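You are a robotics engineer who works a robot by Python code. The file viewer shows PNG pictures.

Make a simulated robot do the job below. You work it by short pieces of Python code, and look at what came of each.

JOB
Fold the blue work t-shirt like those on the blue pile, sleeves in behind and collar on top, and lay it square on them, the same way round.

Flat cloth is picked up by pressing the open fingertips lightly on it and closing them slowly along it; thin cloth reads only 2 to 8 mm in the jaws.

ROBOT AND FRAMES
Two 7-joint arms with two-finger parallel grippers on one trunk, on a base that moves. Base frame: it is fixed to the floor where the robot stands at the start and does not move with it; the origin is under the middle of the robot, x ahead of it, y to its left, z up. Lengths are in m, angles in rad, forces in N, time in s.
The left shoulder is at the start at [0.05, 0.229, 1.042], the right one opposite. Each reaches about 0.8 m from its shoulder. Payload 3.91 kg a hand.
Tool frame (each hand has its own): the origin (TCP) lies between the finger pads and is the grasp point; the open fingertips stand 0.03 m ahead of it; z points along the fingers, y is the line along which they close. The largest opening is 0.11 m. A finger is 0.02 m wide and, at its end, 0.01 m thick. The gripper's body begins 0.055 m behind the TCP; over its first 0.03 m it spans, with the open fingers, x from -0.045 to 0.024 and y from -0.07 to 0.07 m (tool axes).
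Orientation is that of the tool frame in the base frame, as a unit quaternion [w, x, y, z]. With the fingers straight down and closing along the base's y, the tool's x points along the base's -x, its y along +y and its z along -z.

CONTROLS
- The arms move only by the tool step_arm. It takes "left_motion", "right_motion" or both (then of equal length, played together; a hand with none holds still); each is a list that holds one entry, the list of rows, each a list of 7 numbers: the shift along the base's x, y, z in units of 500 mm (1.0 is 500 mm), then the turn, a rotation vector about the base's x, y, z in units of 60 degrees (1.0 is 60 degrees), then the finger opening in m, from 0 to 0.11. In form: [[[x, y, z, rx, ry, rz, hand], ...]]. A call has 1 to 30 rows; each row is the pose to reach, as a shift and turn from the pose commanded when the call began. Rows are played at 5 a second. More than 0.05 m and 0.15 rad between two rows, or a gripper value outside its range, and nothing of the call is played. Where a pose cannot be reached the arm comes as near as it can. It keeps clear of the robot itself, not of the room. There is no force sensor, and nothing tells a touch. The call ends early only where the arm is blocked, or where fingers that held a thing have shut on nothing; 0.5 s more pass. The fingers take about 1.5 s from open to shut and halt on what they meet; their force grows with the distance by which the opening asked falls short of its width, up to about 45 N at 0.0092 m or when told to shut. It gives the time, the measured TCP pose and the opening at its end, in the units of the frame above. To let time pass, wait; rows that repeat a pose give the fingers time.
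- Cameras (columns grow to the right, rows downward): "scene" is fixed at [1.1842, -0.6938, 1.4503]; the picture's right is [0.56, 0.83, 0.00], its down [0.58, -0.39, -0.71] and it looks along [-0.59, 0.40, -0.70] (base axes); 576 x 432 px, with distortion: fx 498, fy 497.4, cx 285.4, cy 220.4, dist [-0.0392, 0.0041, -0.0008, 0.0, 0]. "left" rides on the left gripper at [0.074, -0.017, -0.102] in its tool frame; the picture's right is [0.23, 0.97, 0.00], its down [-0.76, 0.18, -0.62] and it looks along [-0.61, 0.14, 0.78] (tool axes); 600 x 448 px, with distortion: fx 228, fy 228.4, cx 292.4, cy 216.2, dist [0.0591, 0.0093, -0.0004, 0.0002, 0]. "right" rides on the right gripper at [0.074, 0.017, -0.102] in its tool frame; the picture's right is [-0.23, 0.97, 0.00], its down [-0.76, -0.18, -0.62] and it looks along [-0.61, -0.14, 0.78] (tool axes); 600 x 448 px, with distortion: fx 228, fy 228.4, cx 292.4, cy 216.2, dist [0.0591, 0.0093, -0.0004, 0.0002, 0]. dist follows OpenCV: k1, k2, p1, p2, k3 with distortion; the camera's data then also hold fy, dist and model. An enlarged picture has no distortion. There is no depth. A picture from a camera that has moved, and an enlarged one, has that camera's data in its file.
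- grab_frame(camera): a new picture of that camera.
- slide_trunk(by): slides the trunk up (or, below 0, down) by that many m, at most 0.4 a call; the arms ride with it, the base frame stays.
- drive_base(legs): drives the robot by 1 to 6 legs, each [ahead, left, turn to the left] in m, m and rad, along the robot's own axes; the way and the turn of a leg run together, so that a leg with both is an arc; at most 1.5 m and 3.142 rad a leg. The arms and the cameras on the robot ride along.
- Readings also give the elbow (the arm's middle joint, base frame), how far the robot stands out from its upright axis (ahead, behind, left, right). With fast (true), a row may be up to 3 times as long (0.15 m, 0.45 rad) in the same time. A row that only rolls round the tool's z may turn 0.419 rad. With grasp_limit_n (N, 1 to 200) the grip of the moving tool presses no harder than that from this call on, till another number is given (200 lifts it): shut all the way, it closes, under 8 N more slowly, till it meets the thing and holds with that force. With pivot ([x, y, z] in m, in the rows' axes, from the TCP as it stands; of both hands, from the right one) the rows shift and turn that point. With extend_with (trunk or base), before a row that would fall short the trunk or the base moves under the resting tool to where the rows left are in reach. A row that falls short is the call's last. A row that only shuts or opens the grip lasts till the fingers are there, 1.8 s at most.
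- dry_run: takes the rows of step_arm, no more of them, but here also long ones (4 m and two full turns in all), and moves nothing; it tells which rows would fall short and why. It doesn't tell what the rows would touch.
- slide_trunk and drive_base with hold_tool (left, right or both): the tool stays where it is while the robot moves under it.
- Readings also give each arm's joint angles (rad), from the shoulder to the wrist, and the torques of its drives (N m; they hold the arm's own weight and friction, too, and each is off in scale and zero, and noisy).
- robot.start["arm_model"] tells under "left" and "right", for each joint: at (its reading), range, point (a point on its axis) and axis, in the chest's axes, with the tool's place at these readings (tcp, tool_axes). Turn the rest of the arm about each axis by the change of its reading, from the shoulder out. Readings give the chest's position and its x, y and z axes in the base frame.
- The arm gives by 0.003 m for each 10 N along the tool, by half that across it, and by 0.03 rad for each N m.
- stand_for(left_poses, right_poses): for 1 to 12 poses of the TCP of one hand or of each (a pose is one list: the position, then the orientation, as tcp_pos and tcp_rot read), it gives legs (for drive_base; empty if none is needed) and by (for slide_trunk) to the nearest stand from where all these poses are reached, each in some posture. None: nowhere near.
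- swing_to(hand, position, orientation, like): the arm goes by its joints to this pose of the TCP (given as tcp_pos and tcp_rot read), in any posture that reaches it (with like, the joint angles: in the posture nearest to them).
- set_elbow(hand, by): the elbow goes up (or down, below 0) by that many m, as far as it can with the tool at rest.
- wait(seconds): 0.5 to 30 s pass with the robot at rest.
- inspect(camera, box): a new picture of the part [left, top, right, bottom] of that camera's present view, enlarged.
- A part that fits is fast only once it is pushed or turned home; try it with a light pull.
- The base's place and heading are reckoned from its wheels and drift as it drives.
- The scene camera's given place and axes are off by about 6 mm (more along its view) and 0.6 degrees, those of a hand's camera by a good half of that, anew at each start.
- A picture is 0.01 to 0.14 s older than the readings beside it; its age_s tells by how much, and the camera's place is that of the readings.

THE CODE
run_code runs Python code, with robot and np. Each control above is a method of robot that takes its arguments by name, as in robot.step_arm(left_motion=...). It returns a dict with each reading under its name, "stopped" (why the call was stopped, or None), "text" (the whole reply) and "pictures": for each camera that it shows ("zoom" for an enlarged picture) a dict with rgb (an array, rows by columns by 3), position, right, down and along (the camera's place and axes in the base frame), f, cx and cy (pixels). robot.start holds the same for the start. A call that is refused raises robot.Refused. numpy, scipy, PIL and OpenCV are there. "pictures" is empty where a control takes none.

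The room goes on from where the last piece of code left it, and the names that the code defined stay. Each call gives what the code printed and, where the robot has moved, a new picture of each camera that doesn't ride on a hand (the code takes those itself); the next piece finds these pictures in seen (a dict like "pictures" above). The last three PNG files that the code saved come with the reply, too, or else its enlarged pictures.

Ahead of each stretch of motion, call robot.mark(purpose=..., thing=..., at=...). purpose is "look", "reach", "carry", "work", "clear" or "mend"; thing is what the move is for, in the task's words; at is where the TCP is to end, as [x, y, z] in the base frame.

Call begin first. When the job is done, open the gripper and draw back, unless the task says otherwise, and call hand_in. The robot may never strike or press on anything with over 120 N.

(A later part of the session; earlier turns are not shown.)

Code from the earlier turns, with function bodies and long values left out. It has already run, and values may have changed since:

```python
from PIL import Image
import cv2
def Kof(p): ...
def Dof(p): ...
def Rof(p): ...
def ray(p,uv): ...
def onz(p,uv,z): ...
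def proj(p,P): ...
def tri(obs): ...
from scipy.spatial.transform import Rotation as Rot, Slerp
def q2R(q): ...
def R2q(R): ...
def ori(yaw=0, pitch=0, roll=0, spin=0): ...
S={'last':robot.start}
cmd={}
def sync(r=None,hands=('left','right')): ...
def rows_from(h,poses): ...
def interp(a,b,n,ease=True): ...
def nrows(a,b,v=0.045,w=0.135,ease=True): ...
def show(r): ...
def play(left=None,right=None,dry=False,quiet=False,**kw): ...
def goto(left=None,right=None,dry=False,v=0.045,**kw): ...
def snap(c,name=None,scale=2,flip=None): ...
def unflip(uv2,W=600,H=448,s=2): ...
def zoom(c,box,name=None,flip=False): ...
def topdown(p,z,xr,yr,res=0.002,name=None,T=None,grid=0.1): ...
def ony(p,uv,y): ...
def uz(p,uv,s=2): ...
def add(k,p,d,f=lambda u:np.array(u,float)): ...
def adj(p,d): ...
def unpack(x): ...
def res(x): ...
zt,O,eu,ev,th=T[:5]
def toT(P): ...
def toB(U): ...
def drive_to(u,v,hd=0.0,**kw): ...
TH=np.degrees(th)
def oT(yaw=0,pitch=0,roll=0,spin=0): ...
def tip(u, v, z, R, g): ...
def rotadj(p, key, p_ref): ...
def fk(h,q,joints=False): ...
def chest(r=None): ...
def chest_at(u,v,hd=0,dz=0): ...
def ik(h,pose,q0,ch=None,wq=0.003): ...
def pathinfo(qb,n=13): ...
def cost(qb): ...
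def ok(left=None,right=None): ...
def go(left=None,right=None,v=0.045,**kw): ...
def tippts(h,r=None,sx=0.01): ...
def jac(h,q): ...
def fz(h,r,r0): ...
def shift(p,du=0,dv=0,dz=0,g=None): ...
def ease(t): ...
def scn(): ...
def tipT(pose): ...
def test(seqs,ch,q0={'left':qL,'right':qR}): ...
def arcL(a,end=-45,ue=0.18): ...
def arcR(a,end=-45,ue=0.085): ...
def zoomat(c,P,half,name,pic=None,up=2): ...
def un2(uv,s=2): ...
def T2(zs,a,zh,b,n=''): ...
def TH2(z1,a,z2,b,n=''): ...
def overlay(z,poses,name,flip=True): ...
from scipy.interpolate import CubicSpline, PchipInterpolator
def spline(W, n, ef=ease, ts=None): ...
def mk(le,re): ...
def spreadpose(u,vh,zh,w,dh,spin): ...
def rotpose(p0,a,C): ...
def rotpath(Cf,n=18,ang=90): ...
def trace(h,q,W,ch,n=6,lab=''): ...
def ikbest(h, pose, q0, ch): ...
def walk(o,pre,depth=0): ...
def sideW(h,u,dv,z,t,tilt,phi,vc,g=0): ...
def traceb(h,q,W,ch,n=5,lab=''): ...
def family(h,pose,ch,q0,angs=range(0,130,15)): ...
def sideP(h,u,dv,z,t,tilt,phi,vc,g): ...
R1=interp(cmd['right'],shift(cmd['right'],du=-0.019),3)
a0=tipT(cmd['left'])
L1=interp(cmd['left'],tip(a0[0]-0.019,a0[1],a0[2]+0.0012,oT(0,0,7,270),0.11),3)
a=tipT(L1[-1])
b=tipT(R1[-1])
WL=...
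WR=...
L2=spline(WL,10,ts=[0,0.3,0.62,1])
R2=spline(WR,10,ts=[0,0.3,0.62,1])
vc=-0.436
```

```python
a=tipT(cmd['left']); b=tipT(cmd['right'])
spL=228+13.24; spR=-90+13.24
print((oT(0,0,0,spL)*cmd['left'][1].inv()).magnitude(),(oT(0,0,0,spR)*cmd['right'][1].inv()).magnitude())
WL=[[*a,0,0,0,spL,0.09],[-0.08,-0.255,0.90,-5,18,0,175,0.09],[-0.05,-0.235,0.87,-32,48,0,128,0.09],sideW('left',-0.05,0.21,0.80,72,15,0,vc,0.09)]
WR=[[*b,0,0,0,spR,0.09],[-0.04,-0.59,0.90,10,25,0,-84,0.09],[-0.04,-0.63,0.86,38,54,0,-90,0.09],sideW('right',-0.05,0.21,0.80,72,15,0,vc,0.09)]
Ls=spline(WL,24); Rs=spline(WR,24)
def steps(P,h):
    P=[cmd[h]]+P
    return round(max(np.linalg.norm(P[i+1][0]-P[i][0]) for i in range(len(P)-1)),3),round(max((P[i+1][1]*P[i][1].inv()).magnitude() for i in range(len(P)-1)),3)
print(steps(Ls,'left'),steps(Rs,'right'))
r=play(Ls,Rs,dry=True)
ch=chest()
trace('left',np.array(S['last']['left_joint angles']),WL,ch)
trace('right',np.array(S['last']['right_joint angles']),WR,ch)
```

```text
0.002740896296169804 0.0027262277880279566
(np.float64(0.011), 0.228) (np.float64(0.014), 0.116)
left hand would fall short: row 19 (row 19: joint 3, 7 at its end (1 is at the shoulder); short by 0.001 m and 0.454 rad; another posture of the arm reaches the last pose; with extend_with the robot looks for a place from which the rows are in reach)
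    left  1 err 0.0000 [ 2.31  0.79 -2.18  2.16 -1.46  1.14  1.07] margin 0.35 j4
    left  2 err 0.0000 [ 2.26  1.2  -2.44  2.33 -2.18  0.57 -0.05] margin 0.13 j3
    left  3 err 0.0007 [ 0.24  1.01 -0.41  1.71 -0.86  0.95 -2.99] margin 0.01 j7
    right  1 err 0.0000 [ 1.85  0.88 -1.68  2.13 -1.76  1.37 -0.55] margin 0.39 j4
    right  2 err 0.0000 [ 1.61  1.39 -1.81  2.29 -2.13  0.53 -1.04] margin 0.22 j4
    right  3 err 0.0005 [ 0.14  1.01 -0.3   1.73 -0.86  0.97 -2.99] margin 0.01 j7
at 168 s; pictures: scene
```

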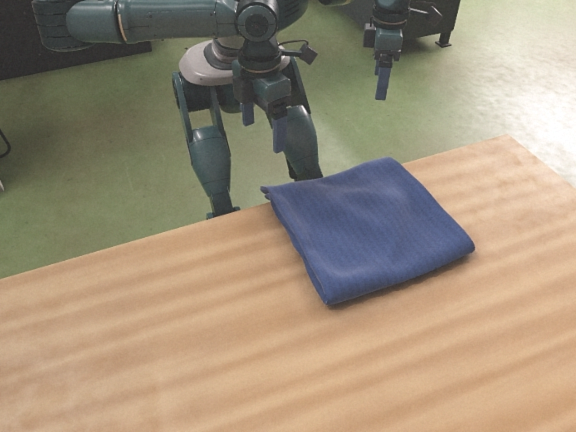

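```python
ch=chest(); QT={}; PT={}
for h in ('left','right'):
    PT[h]=sideP(h,-0.06,0.21,0.815,70,18,0,vc,0.09)
    q,e=ik(h,PT[h],np.array([0.2,0.6,-0.25,1.75,-1.4,1.2,-2.6]),ch); QT[h]=q; print(h,q.round(2),e)
    q0=np.array(S['last'][h+'_joint angles'])
    for t in np.linspace(0,1,9):
        p,Rm,pts=fk(h,q0+(q-q0)*t,True); P=ch[0]+ch[1]@p; Rw=ch[1]@Rm
        print('   %.2f tip'%t,toT(P+Rw@[0,0,0.03]).round(3),'wrist',toT(ch[0]+ch[1]@pts[5]).round(2),'elbow',toT(ch[0]+ch[1]@pts[3]).round(2))
for W in ([[*a,0,0,0,spL,0.09],[-0.08,-0.255,0.88,-40,12,0,185,0.09],[-0.05,-0.235,0.85,-70,42,0,135,0.09],sideW('left',-0.06,0.21,0.815,70,18,0,vc,0.09)],
          [[*a,0,0,0,spL,0.09],[-0.08,-0.255,0.88,-40,5,0,170,0.09],[-0.05,-0.235,0.85,-70,25,0,95,0.09],sideW('left',-0.06,0.21,0.815,70,18,0,vc,0.09)]):
    Ls=spline(W,24); print(steps(Ls,'left'),ok(Ls,None))
```

```text
left [ 0.09  0.71  0.02  1.83 -1.29  1.22 -2.68] 1.8761882981039185e-05
   0.00 tip [-0.141 -0.267  0.9  ] wrist [-0.14 -0.27  1.12] elbow [-0.28 -0.02  1.21]
   0.12 tip [-0.15  -0.331  0.888] wrist [-0.13 -0.29  1.1 ] elbow [-0.24 -0.02  1.16]
   0.25 tip [-0.159 -0.382  0.89 ] wrist [-0.13 -0.3   1.09] elbow [-0.22 -0.02  1.1 ]
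   0.38 tip [-0.158 -0.416  0.901] wrist [-0.11 -0.3   1.08] elbow [-0.21 -0.02  1.03]
   0.50 tip [-0.143 -0.427  0.913] wrist [-0.1  -0.27  1.06] elbow [-0.23 -0.01  0.97]
   0.62 tip [-0.116 -0.413  0.916] wrist [-0.08 -0.23  1.03] elbow [-0.26 -0.01  0.91]
   0.75 tip [-0.085 -0.373  0.9  ] wrist [-0.08 -0.17  0.98] elbow [-0.3  -0.01  0.86]
   0.88 tip [-0.062 -0.309  0.865] wrist [-0.09 -0.1   0.93] elbow [-0.36 -0.    0.83]
   1.00 tip [-0.06  -0.226  0.815] wrist [-0.13 -0.03  0.88] elbow [-0.42 -0.    0.81]
right [ 0.03  0.72  0.08  1.84 -1.28  1.23 -2.69] 2.4074134486656793e-05
   0.00 tip [-0.065 -0.553  0.9  ] wrist [-0.06 -0.55  1.12] elbow [-0.2  -0.82  1.11]
   0.12 tip [-0.081 -0.511  0.885] wrist [-0.06 -0.56  1.1 ] elbow [-0.19 -0.83  1.05]
   0.25 tip [-0.092 -0.483  0.881] wrist [-0.06 -0.58  1.08] elbow [-0.2  -0.83  1.  ]
   0.38 tip [-0.094 -0.471  0.881] wrist [-0.05 -0.6   1.05] elbow [-0.21 -0.84  0.95]
   0.50 tip [-0.088 -0.475  0.881] wrist [-0.05 -0.64  1.02] elbow [-0.24 -0.84  0.9 ]
   0.62 tip [-0.076 -0.497  0.874] wrist [-0.05 -0.69  0.98] elbow [-0.28 -0.85  0.86]
   0.75 tip [-0.064 -0.534  0.861] wrist [-0.07 -0.74  0.95] elbow [-0.32 -0.85  0.84]
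   0.88 tip [-0.058 -0.584  0.84 ] wrist [-0.09 -0.79  0.91] elbow [-0.37 -0.86  0.82]
   1.00 tip [-0.06  -0.646  0.815] wrist [-0.13 -0.84  0.88] elbow [-0.42 -0.87  0.81]
left hand would fall short: row 16, 17, 18, 19, 20 (row 16: joint 3, 7 at its end (1 is at the shoulder); short by 0.001 m and 1.152 rad; another posture of the arm reaches the last pose; with extend_with the robot looks for a place from which the rows are in reach)
(np.float64(0.011), 0.265) False
left hand would fall short: row 13, 14, 15, 16, 17, 18, 19, 20, 21 (row 13: joint 3, 7 at its end (1 is at the shoulder); short by 0.002 m and 1.501 rad; another posture of the arm reaches the last pose; with extend_with the robot looks for a place from which the rows are in reach)
(np.float64(0.009), 0.381) False
at 168 s; pictures: scene
```

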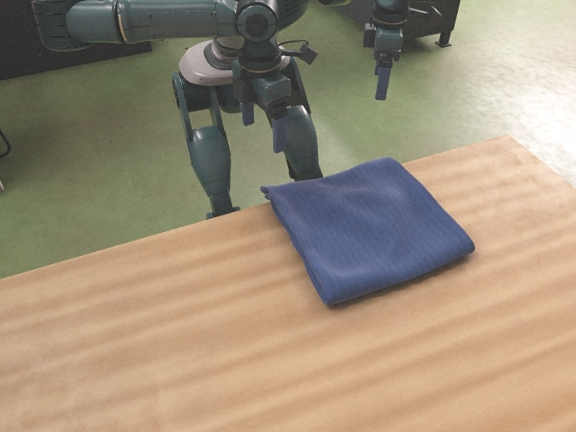

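```python
def jrows(h,q1,P1,n,out=0.0,up=0.0,back=0.0):
    q0=np.array(S['last'][h+'_joint angles']); s=1 if h=='left' else -1; ch=chest(); res=[]
    def F(q):
        p,Rm=fk(h,q); return ch[0]+ch[1]@p,Rot.from_matrix(ch[1]@Rm)
    p0,R0=F(q0); p1,R1_=F(q1)
    for i in range(1,n+1):
        t=ease(i/n); p,Rr=F(q0+(q1-q0)*t); b=np.sin(np.pi*t)
        p=p+(cmd[h][0]-p0)*(1-t)+(P1[0]-p1)*t+b*(s*out*ev+np.array([0,0,up])-back*eu)
        res.append((p,Rr,cmd[h][2]*(1-t)+P1[2]*t))
    res[-1]=P1
    return res
Ls=jrows('left',QT['left'],PT['left'],26,out=0.11,up=0.0); Rs=jrows('right',QT['right'],PT['right'],26,out=0.10,up=0.02)
print(steps(Ls,'left'),steps(Rs,'right'),ok(Ls,Rs))
for h,P in (('left',Ls),('right',Rs)):
    q=np.array(S['last'][h+'_joint angles'])
    for i,p in enumerate(P):
        q,e=ik(h,p,q,ch)
        if i%3==1: print(h,i,tipT(p).round(3),'cam',toT(p[0]+p[1].apply([0.074,0,-0.102])).round(2),q.round(2),round(e,4))
```

```text
left hand would fall short: row 18, 19, 20, 21, 22 (row 18: joint 3, 7 at its end (1 is at the shoulder); short by 0.001 m and 1.012 rad; another posture of the arm reaches the last pose; with extend_with the robot looks for a place from which the rows are in reach)
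(np.float64(0.017), 0.239) (np.float64(0.011), 0.111) False
left 1 [-0.143 -0.274  0.895] cam [-0.09 -0.21  1.02] [ 2.31  0.72 -2.18  2.11 -1.08  1.22  1.95] 0.0
left 4 [-0.151 -0.29   0.888] cam [-0.07 -0.24  1.01] [ 2.19  0.81 -2.08  2.11 -1.06  1.21  1.39] 0.0
left 7 [-0.159 -0.305  0.89 ] cam [-0.07 -0.28  1.01] [ 2.04  0.92 -1.94  2.09 -0.99  1.18  0.66] 0.0
left 10 [-0.156 -0.316  0.904] cam [-0.08 -0.29  1.04] [ 1.85  1.02 -1.78  2.04 -0.85  1.16 -0.15] 0.0
left 13 [-0.133 -0.316  0.916] cam [-0.1  -0.26  1.05] [ 1.63  1.1  -1.62  1.95 -0.7   1.11 -0.97] 0.0
left 16 [-0.098 -0.303  0.91 ] cam [-0.12 -0.21  1.03] [ 1.4   1.15 -1.48  1.86 -0.58  1.02 -1.72] 0.0
left 19 [-0.069 -0.279  0.881] cam [-0.14 -0.17  0.97] [ 1.18  1.2  -1.38  1.81 -0.5   0.9  -2.38] 0.0
left 22 [-0.058 -0.25   0.844] cam [-0.16 -0.15  0.9 ] [ 0.99  1.26 -1.3   1.81 -0.43  0.77 -2.91] 0.0
left 25 [-0.06  -0.226  0.815] cam [-0.17 -0.13  0.86] [ 0.32  1.18 -0.57  1.83 -0.74  0.79 -2.99] 0.0001
right 1 [-0.07  -0.55   0.896] cam [-0.09 -0.49  1.03] [ 1.8   0.66 -1.63  1.81 -1.31  1.56 -0.73] 0.0
right 4 [-0.082 -0.549  0.893] cam [-0.1  -0.52  1.04] [ 1.73  0.76 -1.56  1.83 -1.24  1.49 -1.  ] 0.0
right 7 [-0.092 -0.554  0.896] cam [-0.12 -0.56  1.04] [ 1.62  0.88 -1.47  1.84 -1.11  1.41 -1.35] 0.0
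right 10 [-0.093 -0.565  0.9  ] cam [-0.12 -0.62  1.04] [ 1.48  1.   -1.38  1.81 -0.95  1.33 -1.74] 0.0
right 13 [-0.083 -0.581  0.899] cam [-0.12 -0.67  1.01] [ 1.32  1.1  -1.3   1.78 -0.79  1.23 -2.12] 0.0
right 16 [-0.069 -0.597  0.884] cam [-0.13 -0.71  0.97] [ 1.15  1.18 -1.24  1.76 -0.66  1.09 -2.48] 0.0
right 19 [-0.059 -0.615  0.859] cam [-0.14 -0.72  0.92] [ 0.98  1.25 -1.19  1.77 -0.54  0.93 -2.81] 0.0
right 22 [-0.057 -0.632  0.833] cam [-0.16 -0.73  0.88] [ 0.6   1.28 -0.88  1.81 -0.56  0.82 -2.99] 0.0001
right 25 [-0.06  -0.646  0.815] cam [-0.17 -0.74  0.86] [ 0.17  1.2  -0.42  1.84 -0.75  0.81 -2.99] 0.0
at 168 s; pictures: scene
```

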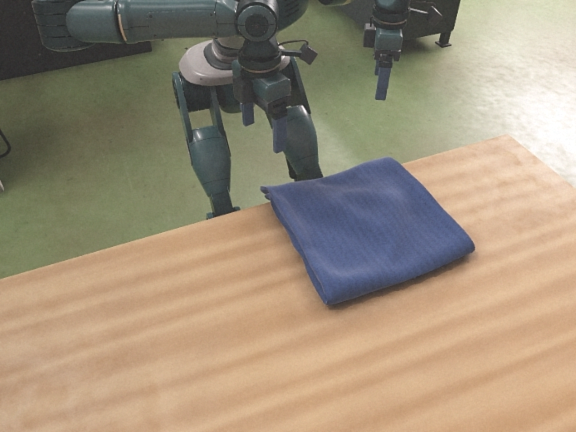

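```python
def R2q(R):
    x,y,z,w=R.as_quat(); return [float(w),float(x),float(y),float(z)]
ch=chest()
for h in ('right','left'):
    PT[h]=sideP(h,-0.07,0.215,0.85,70,20,0,vc,0.09)
    q,e=ik(h,PT[h],np.array([0.2,0.6,-0.25,1.75,-1.4,1.2,-2.5]),ch); QT[h]=q; print(h,q.round(2),e)
    q0=np.array(S['last'][h+'_joint angles'])
    print([toT(ch[0]+ch[1]@(fk(h,q0+(q-q0)*t)[0]+fk(h,q0+(q-q0)*t)[1]@[0,0,0.03])).round(2).tolist() for t in np.linspace(0,1,7)])
for h in ('right','left'):
    robot.mark(purpose='reach',thing='shoulder corner of the folded blue work t-shirt',at=[float(x) for x in PT[h][0]])
    r=robot.swing_to(hand=h,position=[float(x) for x in PT[h][0]],orientation=R2q(PT[h][1]),like=[float(x) for x in QT[h]])
    S['last']=r; sync(r,(h,)); show(r)
    if r['stopped']: print(r['text']); break
pl=snap('left','a_left'); pr=snap('right','a_right')
```

```text
right [ 0.04  0.77  0.15  1.93 -1.29  1.27 -2.56] 2.9124615324286062e-05
[[-0.06, -0.55, 0.9], [-0.09, -0.5, 0.89], [-0.1, -0.48, 0.89], [-0.09, -0.48, 0.89], [-0.08, -0.52, 0.89], [-0.07, -0.58, 0.87], [-0.07, -0.65, 0.85]]
left [ 0.1   0.76  0.07  1.92 -1.3   1.25 -2.56] 2.297231392617985e-05
[[-0.14, -0.27, 0.9], [-0.16, -0.35, 0.89], [-0.17, -0.4, 0.9], [-0.15, -0.42, 0.92], [-0.12, -0.39, 0.93], [-0.08, -0.32, 0.9], [-0.07, -0.22, 0.85]]
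stopped: None t 172.1 base [0.1347, -0.1023, -0.184] chest [0.1332, -0.1053, 1.0419]
  left [0.5246, -0.0118, 0.9299] [-0.001, 0.906, 0.424, 0.0] w 0.0895 err [-0.0004  0.     -0.0002] q [2.363, 0.693, -2.211, 2.115, -1.087, 1.236, 2.197] elb [0.4371, 0.2609, 1.2109]
  right [0.5044, -0.4267, 0.8603] [0.154, 0.219, 0.789, 0.553] w 0.091 err [0. 0. 0.] q [0.016, 0.941, 0.04, 1.93, -1.143, 1.1, -2.632] elb [0.1188, -0.5912, 0.8599]
stopped: None t 178.0 base [0.1347, -0.1023, -0.184] chest [0.1332, -0.1056, 1.0413]
  left [0.5986, 0.0472, 0.8602] [0.045, -0.062, 0.817, -0.571] w 0.0895 err [0. 0. 0.] q [0.099, 0.92, -0.04, 1.916, -1.171, 1.103, -2.616] elb [0.3061, 0.3459, 0.856]
  right [0.5044, -0.4266, 0.8601] [0.153, 0.22, 0.789, 0.553] w 0.091 err [ 0.      0.0001 -0.0002] q [0.017, 0.953, 0.033, 1.93, -1.133, 1.091, -2.635] elb [0.1191, -0.5929, 0.8632]
at 178 s; pictures: scene, a_left.png, a_right.png
```

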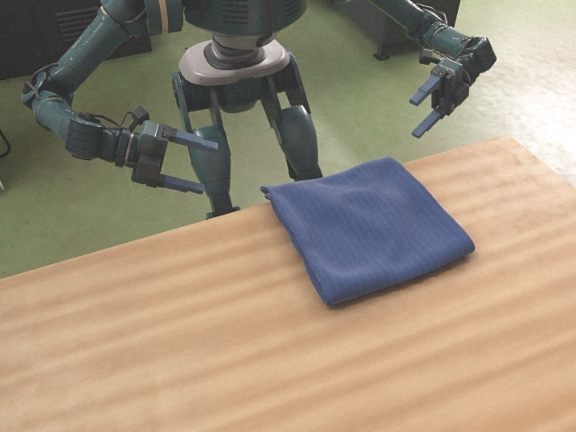

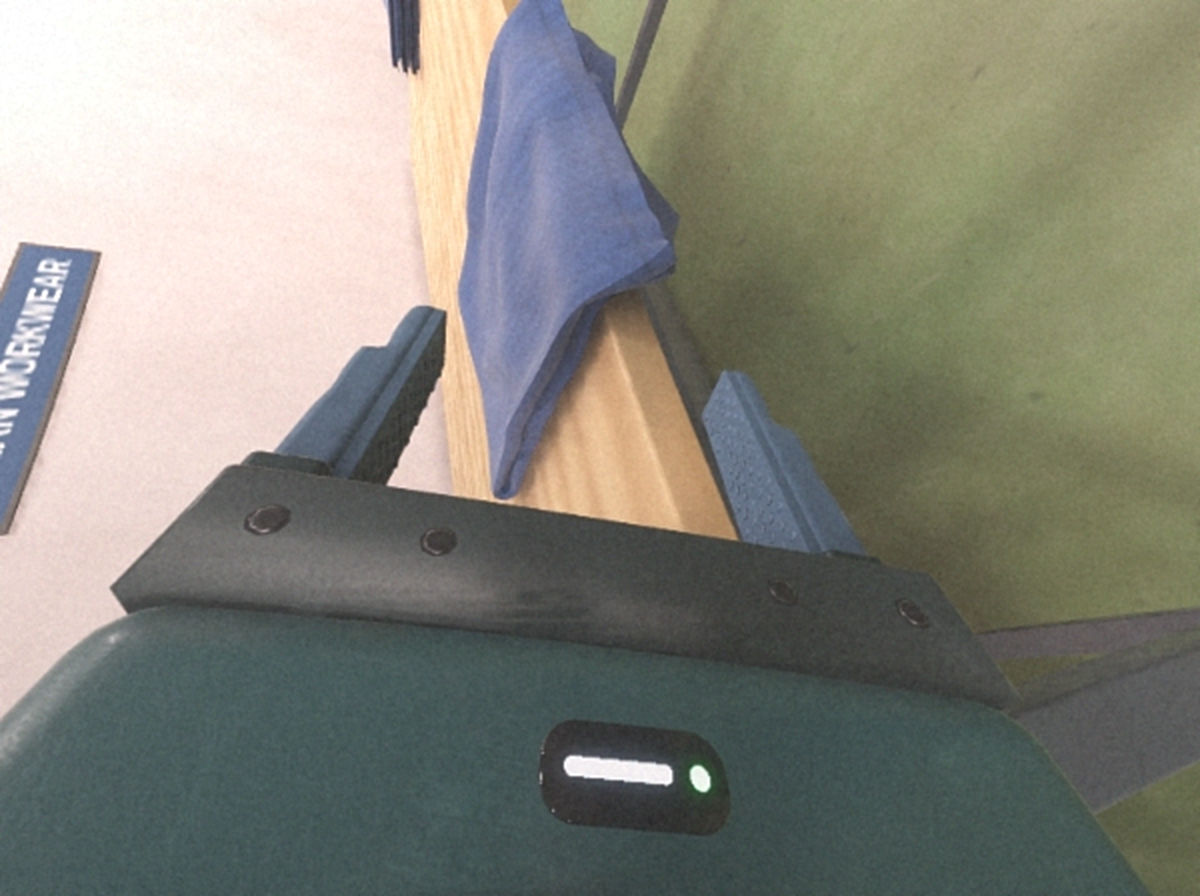

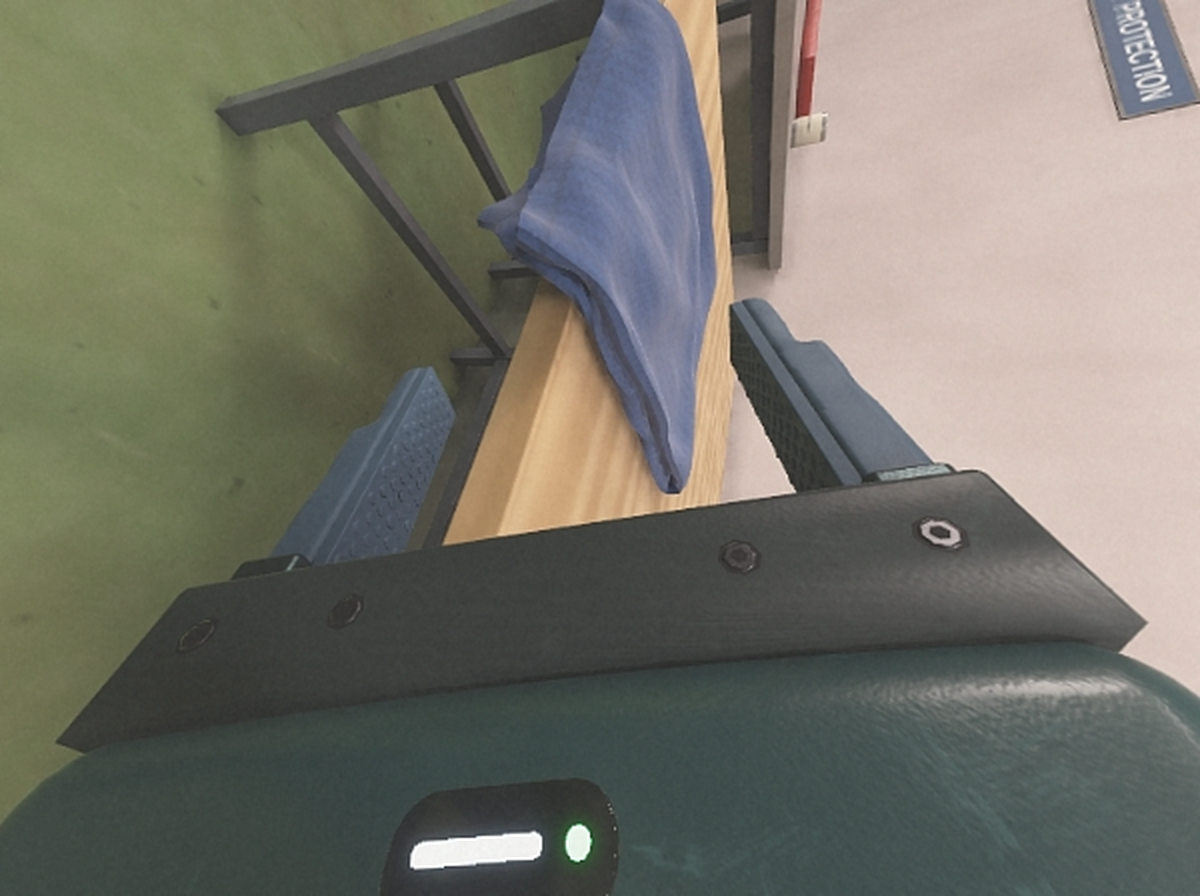

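```python
def upright(p,target,f=900,W=1200,H=800,name=None,marks=()):
    # virtual level camera at the same place, looking at target (table axes)
    a=toB(target)-p['position']; a/=np.linalg.norm(a); rt=np.cross(a,[0,0,1.]); rt/=np.linalg.norm(rt); dn=np.cross(a,rt)
    X,Y=np.meshgrid((np.arange(W)-W/2)/f,(np.arange(H)-H/2)/f)
    d=X[...,None]*rt+Y[...,None]*dn+a
    c=d.reshape(-1,3)@Rof(p); good=c[:,2]>0.02
    x=c[:,0]/np.maximum(c[:,2],1e-3); y=c[:,1]/np.maximum(c[:,2],1e-3); Dd=Dof(p); r2=x*x+y*y; k=1+Dd[0]*r2+Dd[1]*r2*r2
    xd=x*k+2*Dd[2]*x*y+Dd[3]*(r2+2*x*x); yd=y*k+Dd[2]*(r2+2*y*y)+2*Dd[3]*x*y
    K=Kof(p); u=K[0,0]*xd+K[0,2]; v=K[1,1]*yd+K[1,2]; u[~good|(r2>4)]=-10
    im=cv2.remap(p['rgb'],u.reshape(H,W).astype('f4'),v.reshape(H,W).astype('f4'),cv2.INTER_CUBIC).copy()
    q={'rgb':im,'position':np.array(p['position']),'right':rt,'down':dn,'along':a,'f':f,'cx':W/2,'cy':H/2}
    out=im.copy()
    for M in marks:
        uv=proj(q,np.array([toB(m) for m in M]))
        for i in range(len(uv)):
            if len(uv)==1: cv2.circle(out,tuple(int(x) for x in uv[0]),3,(255,0,0),-1)
            elif i: cv2.line(out,tuple(int(x) for x in uv[i-1]),tuple(int(x) for x in uv[i]),(255,0,0),1)
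    if name: Image.fromarray(out).save(name+'.png')
    return q
def zpic(c,P,half,pic=None):
    p=pic or snap(c); uv=proj(p,toB(P))[0]; H,W=p['rgb'].shape[:2]; hw,hh=half,half*0.75
    x0=np.clip(uv[0]-hw,0,W-1-2*hw); y0=np.clip(uv[1]-hh,0,H-1-2*hh)
    return zoom(c,[x0,y0,x0+2*hw,y0+2*hh])
edge=[[[0,v,0.797] for v in np.arange(-0.70,-0.15,0.05)]]
zl=zpic('left',[-0.02,-0.35,0.79],130,pl); zr=zpic('right',[-0.02,-0.52,0.79],130,pr)
UL=upright(zl,[-0.02,-0.35,0.79],1200,name='u_l',marks=edge); UR=upright(zr,[-0.02,-0.52,0.79],1200,name='u_r',marks=edge)
zs=zoomat('scene',[-0.02,-0.58,0.80],40,'a_s1')
```

```text
at 178 s; pictures: u_l.png, u_r.png, a_s1.png
```

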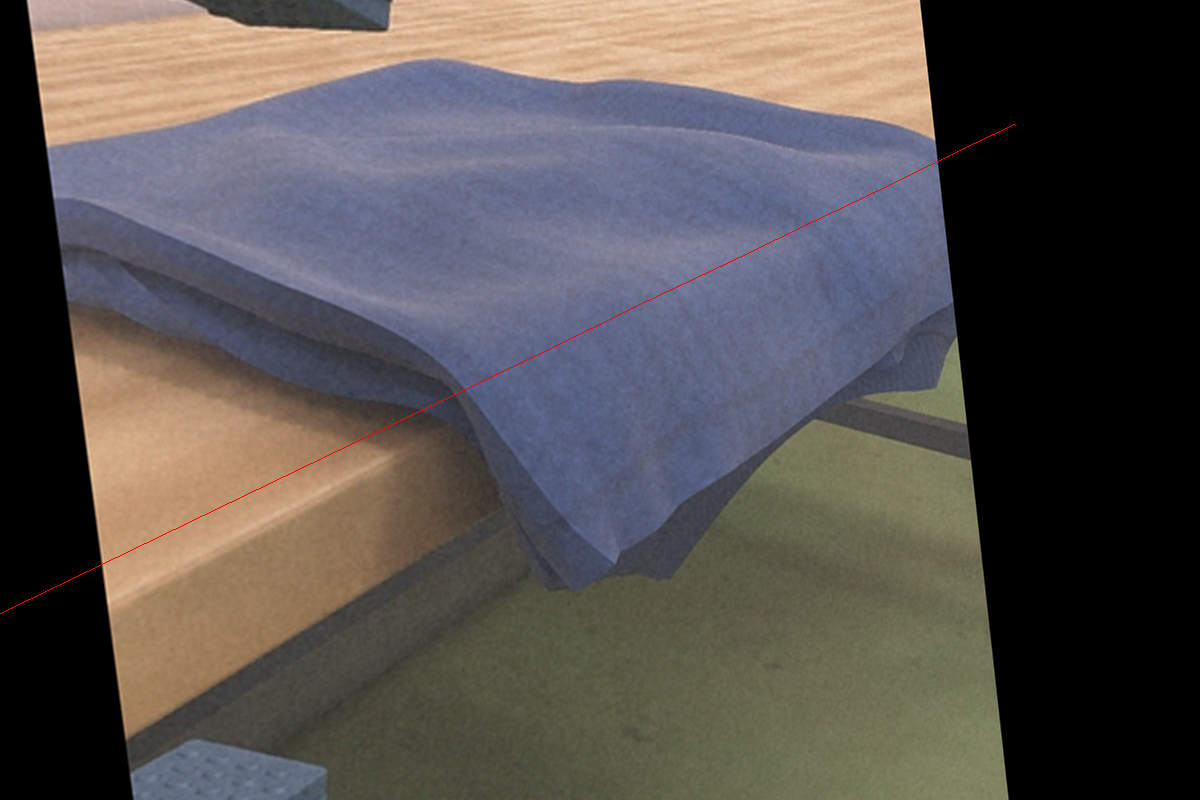

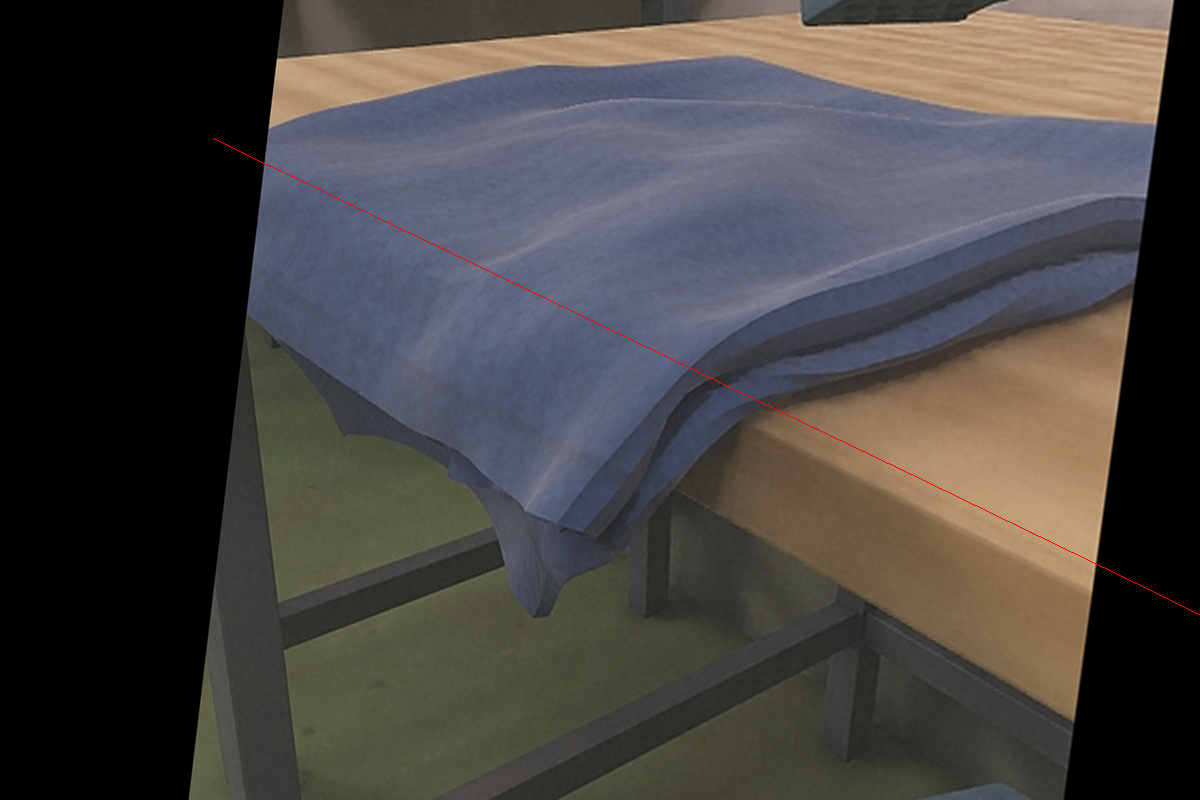

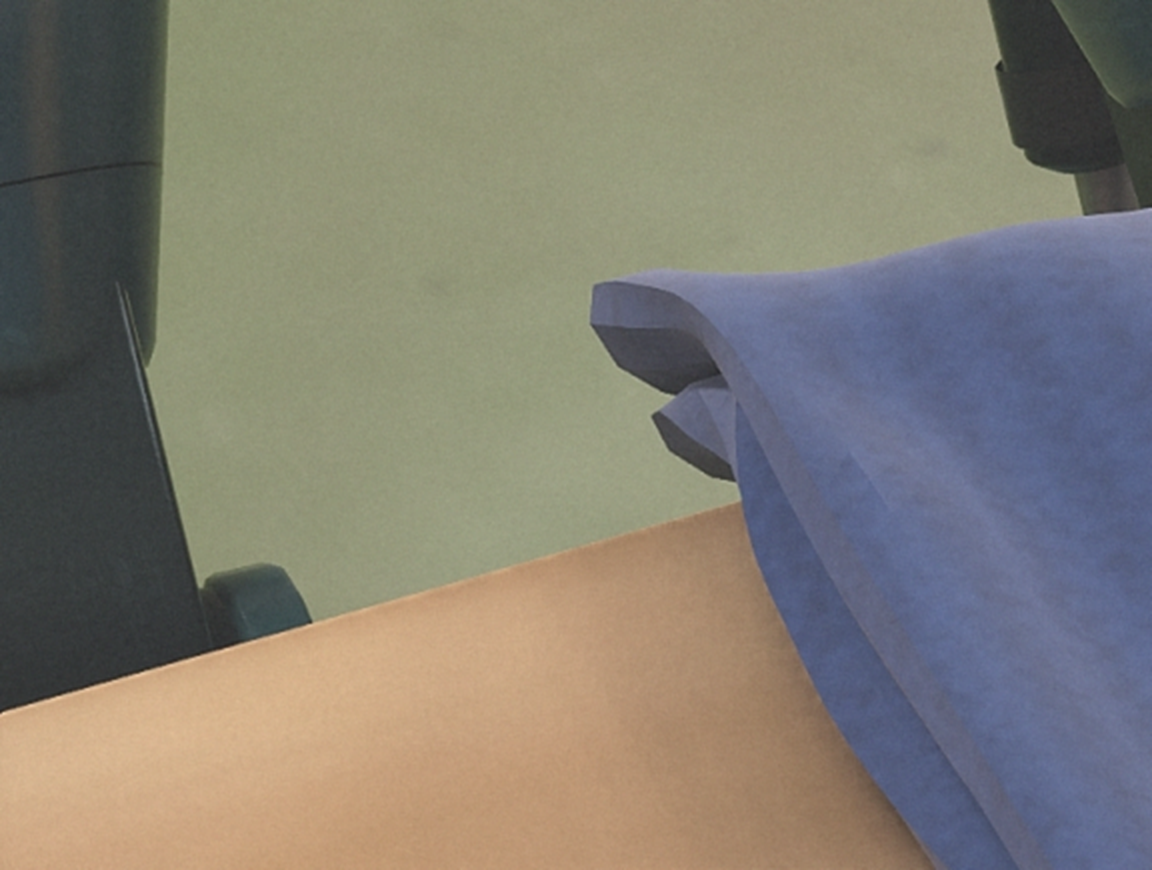

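```python
for n,obs in (('R hem',[(zs,(298,152)),(UR,(580,532))]),('R shoulder',[(zs,(327.5,207.5)),(UR,(615,548))]),('L neck',[(UL,(668,578)),(UR,(345,435))]),('R neck',[(UL,(935,388)),(UR,(543,615))])):
    X,e=tri(obs); print(n,toT(X).round(4),np.round(e,4))
print('edge L',[toT(x).round(4) for x in onz(UL,[(110,605),(400,445)],0.796)])
print('edge R',[toT(x).round(4) for x in onz(UR,[(745,417),(1090,600)],0.797)])
print('edge S',[toT(x).round(4) for x in onz(zs,[(0,356),(368,251)],0.797)])
def onax(p,uv,ax,val):
    d=Rot.from_euler('z',-TH,degrees=True).apply(ray(p,[uv])[0]); o=toT(p['position']); return o+d*(val-o[ax])/d[ax]
print('bottom edge L',onax(UL,(125,740),0,-0.008).round(4),onax(UL,(500,510),0,-0.008).round(4),'R',onax(UR,(680,492),0,-0.008).round(4),onax(UR,(1075,722),0,-0.008).round(4))
for v in (-0.30,-0.31,-0.32): print(v,'L hem',onax(UL,(615,565),1,v).round(3),'L sh',onax(UL,(555,588),1,v).round(3),'L at edge',onax(UL,(450,425),1,v).round(3))
print('L side',[toT(x).round(3) for x in onz(UL,[(450,425),(300,388),(70,300)],0.80)])
print('R side',[toT(x).round(3) for x in onz(UR,[(750,415),(930,355),(1130,290)],0.80)])
# odometry check: right fingertips as predicted in the scene picture
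zs2=zoomat('scene',tipT(cmd['right']),45,'a_s2')
P=cmd['right']; pts=[P[0]+P[1].apply([x,y,0.03]) for x in(-0.01,0.01) for y in(-0.0555,-0.0455,0.0455,0.0555)]
im=np.array(Image.open('a_s2.png'))
for uv in proj(zs2,np.array(pts)): cv2.circle(im,(int(uv[0]*2),int(uv[1]*2)),3,(255,0,0),-1)
Image.fromarray(im).save('a_s2.png')
```

```text
R hem [-0.0577 -0.564   0.7868] [0.0003 0.0003]
R shoulder [-0.0452 -0.5602  0.7761] [0.0004 0.0004]
L neck [-0.0253 -0.3759  0.7263] [0.001 0.001]
R neck [-0.0408 -0.5237  0.737 ] [0.0003 0.0003]
edge L [array([-0.0111, -0.2228,  0.796 ]), array([-0.0072, -0.2951,  0.796 ])]
edge R [array([-0.0084, -0.5593,  0.797 ]), array([-0.0111, -0.6482,  0.797 ])]
edge S [array([-0.0041, -0.6654,  0.797 ]), array([-0.0033, -0.5648,  0.797 ])]
bottom edge L [-0.008  -0.2221  0.766 ] [-0.008  -0.3253  0.7663] R [-0.008  -0.5373  0.768 ] [-0.008  -0.6482  0.7697]
-0.3 L hem [-0.061 -0.3    0.783] L sh [-0.045 -0.3    0.772] L at edge [-0.018 -0.3    0.802]
-0.31 L hem [-0.054 -0.31   0.776] L sh [-0.037 -0.31   0.763] L at edge [-0.008 -0.31   0.795]
-0.32 L hem [-0.046 -0.32   0.768] L sh [-0.029 -0.32   0.755] L at edge [ 0.002 -0.32   0.788]
L side [array([-0.015, -0.303,  0.8  ]), array([ 0.026, -0.297,  0.8  ]), array([ 0.124, -0.299,  0.8  ])]
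R side [array([-0.011, -0.564,  0.8  ]), array([ 0.048, -0.564,  0.8  ]), array([ 0.133, -0.566,  0.8  ])]
at 178 s; pictures: a_s2.png
```

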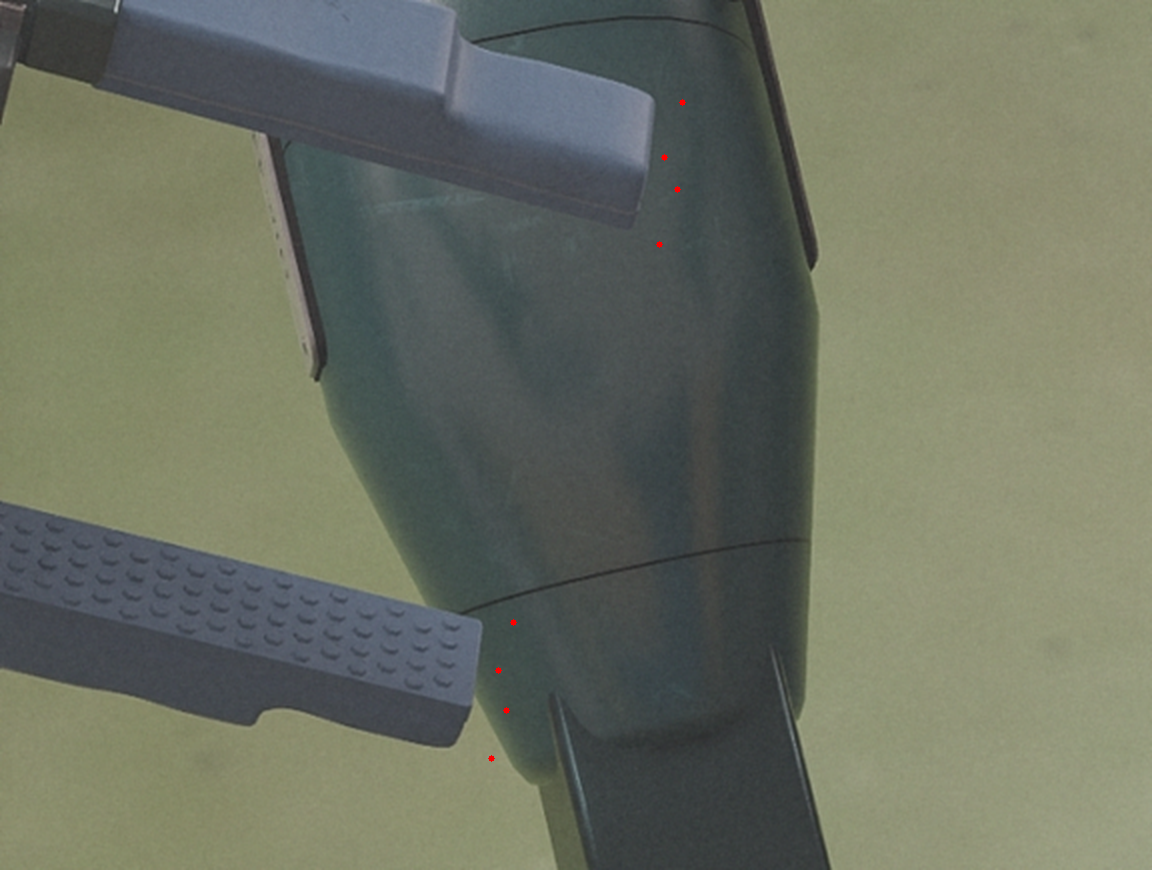

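```python
def scoopP(h,u,v,z,w,t=66,tilt=20,phi=0):
    s=1 if h=='right' else -1
    R=oT(s*t,90-tilt,0,-s*(90+phi)); n=R.apply([0,-s,0.]) 
    if phi==0 and n[2]<0: n=-n
    return (toB([u,v,z])+n*w/2-R.apply([0,0,0.03]),R,w)
def thru(P0,Ps,n,ts=None):
    P=[P0]+list(Ps); ts=np.linspace(0,1,len(P)) if ts is None else np.array(ts)
    X=PchipInterpolator(ts,np.array([[*(p[0]+p[1].apply([0,0,0.03])),p[2]] for p in P])); sl=Slerp(ts,Rot.concatenate([p[1] for p in P])); out=[]
    for i in range(1,n+1):
        t=min(1,ease(i/n)); x=X(t); R=sl(t); out.append((x[:3]-R.apply([0,0,0.03]),R,float(x[3])))
    return out
VL,VR=-0.350,-0.514
Ls=thru(cmd['left'],[scoopP('left',-0.04,-0.25,0.738,0.11),scoopP('left',-0.022,-0.295,0.728,0.11),scoopP('left',-0.017,VL+0.008,0.728,0.11)],12,[0,0.45,0.72,1])
Rs=thru(cmd['right'],[scoopP('right',-0.04,-0.615,0.738,0.11),scoopP('right',-0.022,-0.57,0.728,0.11),scoopP('right',-0.017,VR-0.008,0.728,0.11)],12,[0,0.45,0.72,1])
def clear(P):
    # how far gripper parts reach past the table's face while level with the board
    worst={}
    for nme,X,Y,Zs in (('box',(-0.045,),np.linspace(-0.025,0.025,11),(-0.055,-0.1)),('housing',(-0.026,),np.linspace(-0.07,0.07,29),(-0.055,-0.085)),('finger',(-0.011,),[sg*(P[2]/2+d) for sg in(-1,1) for d in (0,0.012)],np.linspace(-0.055,0.03,18))):
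        pts=np.array([toT(P[0]+P[1].apply([x,y,z])) for x in X for y in Y for z in Zs]); m=(pts[:,2]<0.801)&(pts[:,2]>0.760)
        worst[nme]=round(float(pts[m,0].max()),3) if m.any() else None
    return worst
for P in Rs[3:]: print(tipT(P).round(3),clear(P))
print(steps(Ls,'left'),steps(Rs,'right'),ok(Ls,Rs))
for h,P in (('left',Ls),('right',Rs)):
    q=np.array(S['last'][h+'_joint angles'])
    for p in P: q,e=ik(h,p,q,chest())
    print(h,q.round(2),e)
```

```text
[-0.045 -0.619  0.804] {'box': None, 'housing': -0.056, 'finger': -0.049}
[-0.037 -0.606  0.794] {'box': -0.031, 'housing': -0.048, 'finger': -0.055}
[-0.028 -0.59   0.787] {'box': -0.023, 'housing': -0.04, 'finger': -0.055}
[-0.02  -0.572  0.782] {'box': -0.014, 'housing': -0.031, 'finger': None}
[-0.015 -0.554  0.78 ] {'box': -0.007, 'housing': -0.025, 'finger': None}
[-0.012 -0.538  0.78 ] {'box': -0.004, 'housing': -0.022, 'finger': None}
[-0.01  -0.524  0.78 ] {'box': -0.003, 'housing': -0.02, 'finger': None}
[-0.009 -0.513  0.78 ] {'box': -0.002, 'housing': -0.019, 'finger': None}
[-0.009 -0.505  0.78 ] {'box': -0.002, 'housing': -0.019, 'finger': None}
(np.float64(0.02), 0.016) (np.float64(0.02), 0.017) True
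left [ 0.33  0.58 -0.45  1.79 -1.62  0.88 -2.45] 3.7702937485295704e-06
right [ 0.31  0.6  -0.43  1.82 -1.63  0.85 -2.43] 4.216186711529098e-06
at 178 s; pictures: scene
```

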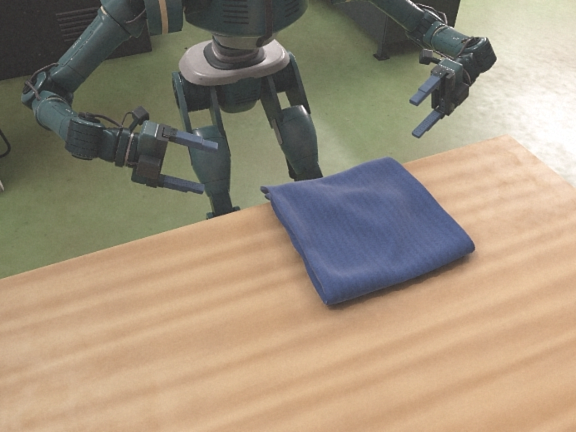

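```python
def scoopP(h,u,v,z,w,t=66,tilt=20,phi=0):
    s=1 if h=='right' else -1
    R=oT(s*t,90-tilt,0,-s*(90+phi)); n=R.apply([0,1,0.])
    if n[2]<0: n=-n
    return (toB([u,v,z])+n*w/2-R.apply([0,0,0.03]),R,w)
k=dict(phi=-15)
Ls=thru(cmd['left'],[scoopP('left',-0.04,-0.25,0.740,0.11,**k),scoopP('left',-0.019,-0.295,0.730,0.11,**k),scoopP('left',-0.015,VL+0.004,0.730,0.11,**k)],10,[0,0.45,0.72,1])
Rs=thru(cmd['right'],[scoopP('right',-0.04,-0.615,0.740,0.11,**k),scoopP('right',-0.019,-0.57,0.730,0.11,**k),scoopP('right',-0.015,VR-0.004,0.730,0.11,**k)],10,[0,0.45,0.72,1])
good=True
for P in Rs[2:]:
    c=clear(P); print(tipT(P).round(3),c); good&=all(x is None or x<-0.011 for x in c.values())
P=Rs[-1]; print([toT(P[0]+P[1].apply([0,y,0.03])).round(3) for y in(-0.055,0.055)])
if good and ok(Ls,Rs):
    robot.mark(purpose='reach',thing='shoulder corners of the folded blue work t-shirt',at=[float(x) for x in Ls[-1][0]])
    play(Ls,Rs)
    pl=snap('left'); pr=snap('right')
    UL=upright(pl,tipT(cmd['left']),700,name='u_l',marks=edge); UR=upright(pr,tipT(cmd['right']),700,name='u_r',marks=edge)
    zs=zoomat('scene',[-0.02,-0.46,0.80],130,'a_s1')
```

```text
[-0.058 -0.621  0.809] {'box': None, 'housing': -0.064, 'finger': -0.048}
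[-0.051 -0.604  0.796] {'box': None, 'housing': -0.054, 'finger': -0.052}
[-0.042 -0.585  0.787] {'box': None, 'housing': -0.044, 'finger': -0.049}
[-0.03  -0.563  0.781] {'box': -0.019, 'housing': -0.033, 'finger': -0.045}
[-0.024 -0.542  0.78 ] {'box': -0.012, 'housing': -0.026, 'finger': -0.038}
[-0.021 -0.523  0.78 ] {'box': -0.009, 'housing': -0.023, 'finger': -0.036}
[-0.02  -0.507  0.78 ] {'box': -0.009, 'housing': -0.023, 'finger': -0.035}
[-0.021 -0.496  0.78 ] {'box': -0.009, 'housing': -0.023, 'finger': -0.035}
[array([-0.015, -0.518,  0.73 ]), array([-0.026, -0.473,  0.83 ])]
at 178 s; pictures: none, as the robot has not moved
```

```python
k=dict(phi=-15,t=62)
Ls=thru(cmd['left'],[scoopP('left',-0.04,-0.25,0.740,0.11,**k),scoopP('left',-0.020,-0.295,0.730,0.11,**k),scoopP('left',-0.015,VL+0.004,0.730,0.11,**k)],10,[0,0.45,0.72,1])
Rs=thru(cmd['right'],[scoopP('right',-0.04,-0.615,0.740,0.11,**k),scoopP('right',-0.020,-0.57,0.730,0.11,**k),scoopP('right',-0.015,VR-0.004,0.730,0.11,**k)],10,[0,0.45,0.72,1])
good=True
for P in Rs[2:]:
    c=clear(P); good&=all(x is None or x<-0.011 for x in c.values())
print(c)
if good and ok(Ls,Rs):
    robot.mark(purpose='reach',thing='shoulder corners of the folded blue work t-shirt',at=[float(x) for x in Ls[-1][0]])
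    play(Ls,Rs)
    pl=snap('left'); pr=snap('right')
    UL=upright(pl,tipT(cmd['left']),700,name='u_l',marks=edge); UR=upright(pr,tipT(cmd['right']),700,name='u_r',marks=edge)
    zs=zoomat('scene',[-0.02,-0.46,0.80],130,'a_s1')
```

```text
{'box': -0.014, 'housing': -0.029, 'finger': -0.04}
stopped: None t 180.4 base [0.1347, -0.1023, -0.184] chest [0.1332, -0.1056, 1.0414]
  left [0.6162, -0.1091, 0.7899] [0.154, -0.013, 0.818, -0.554] w 0.1097 err [-0.0005 -0.0005 -0.0003] q [0.279, 0.571, -0.456, 1.876, -1.756, 0.81, -2.58] elb [0.341, 0.2521, 0.7911]
  right [0.5829, -0.2816, 0.7907] [0.26, 0.171, 0.802, 0.509] w 0.109 err [ 0.0005 -0.      0.0005] q [0.258, 0.599, -0.443, 1.908, -1.782, 0.787, -2.541] elb [0.1938, -0.52, 0.7938]
at 180 s; pictures: scene, u_l.png, u_r.png, a_s1.png
```

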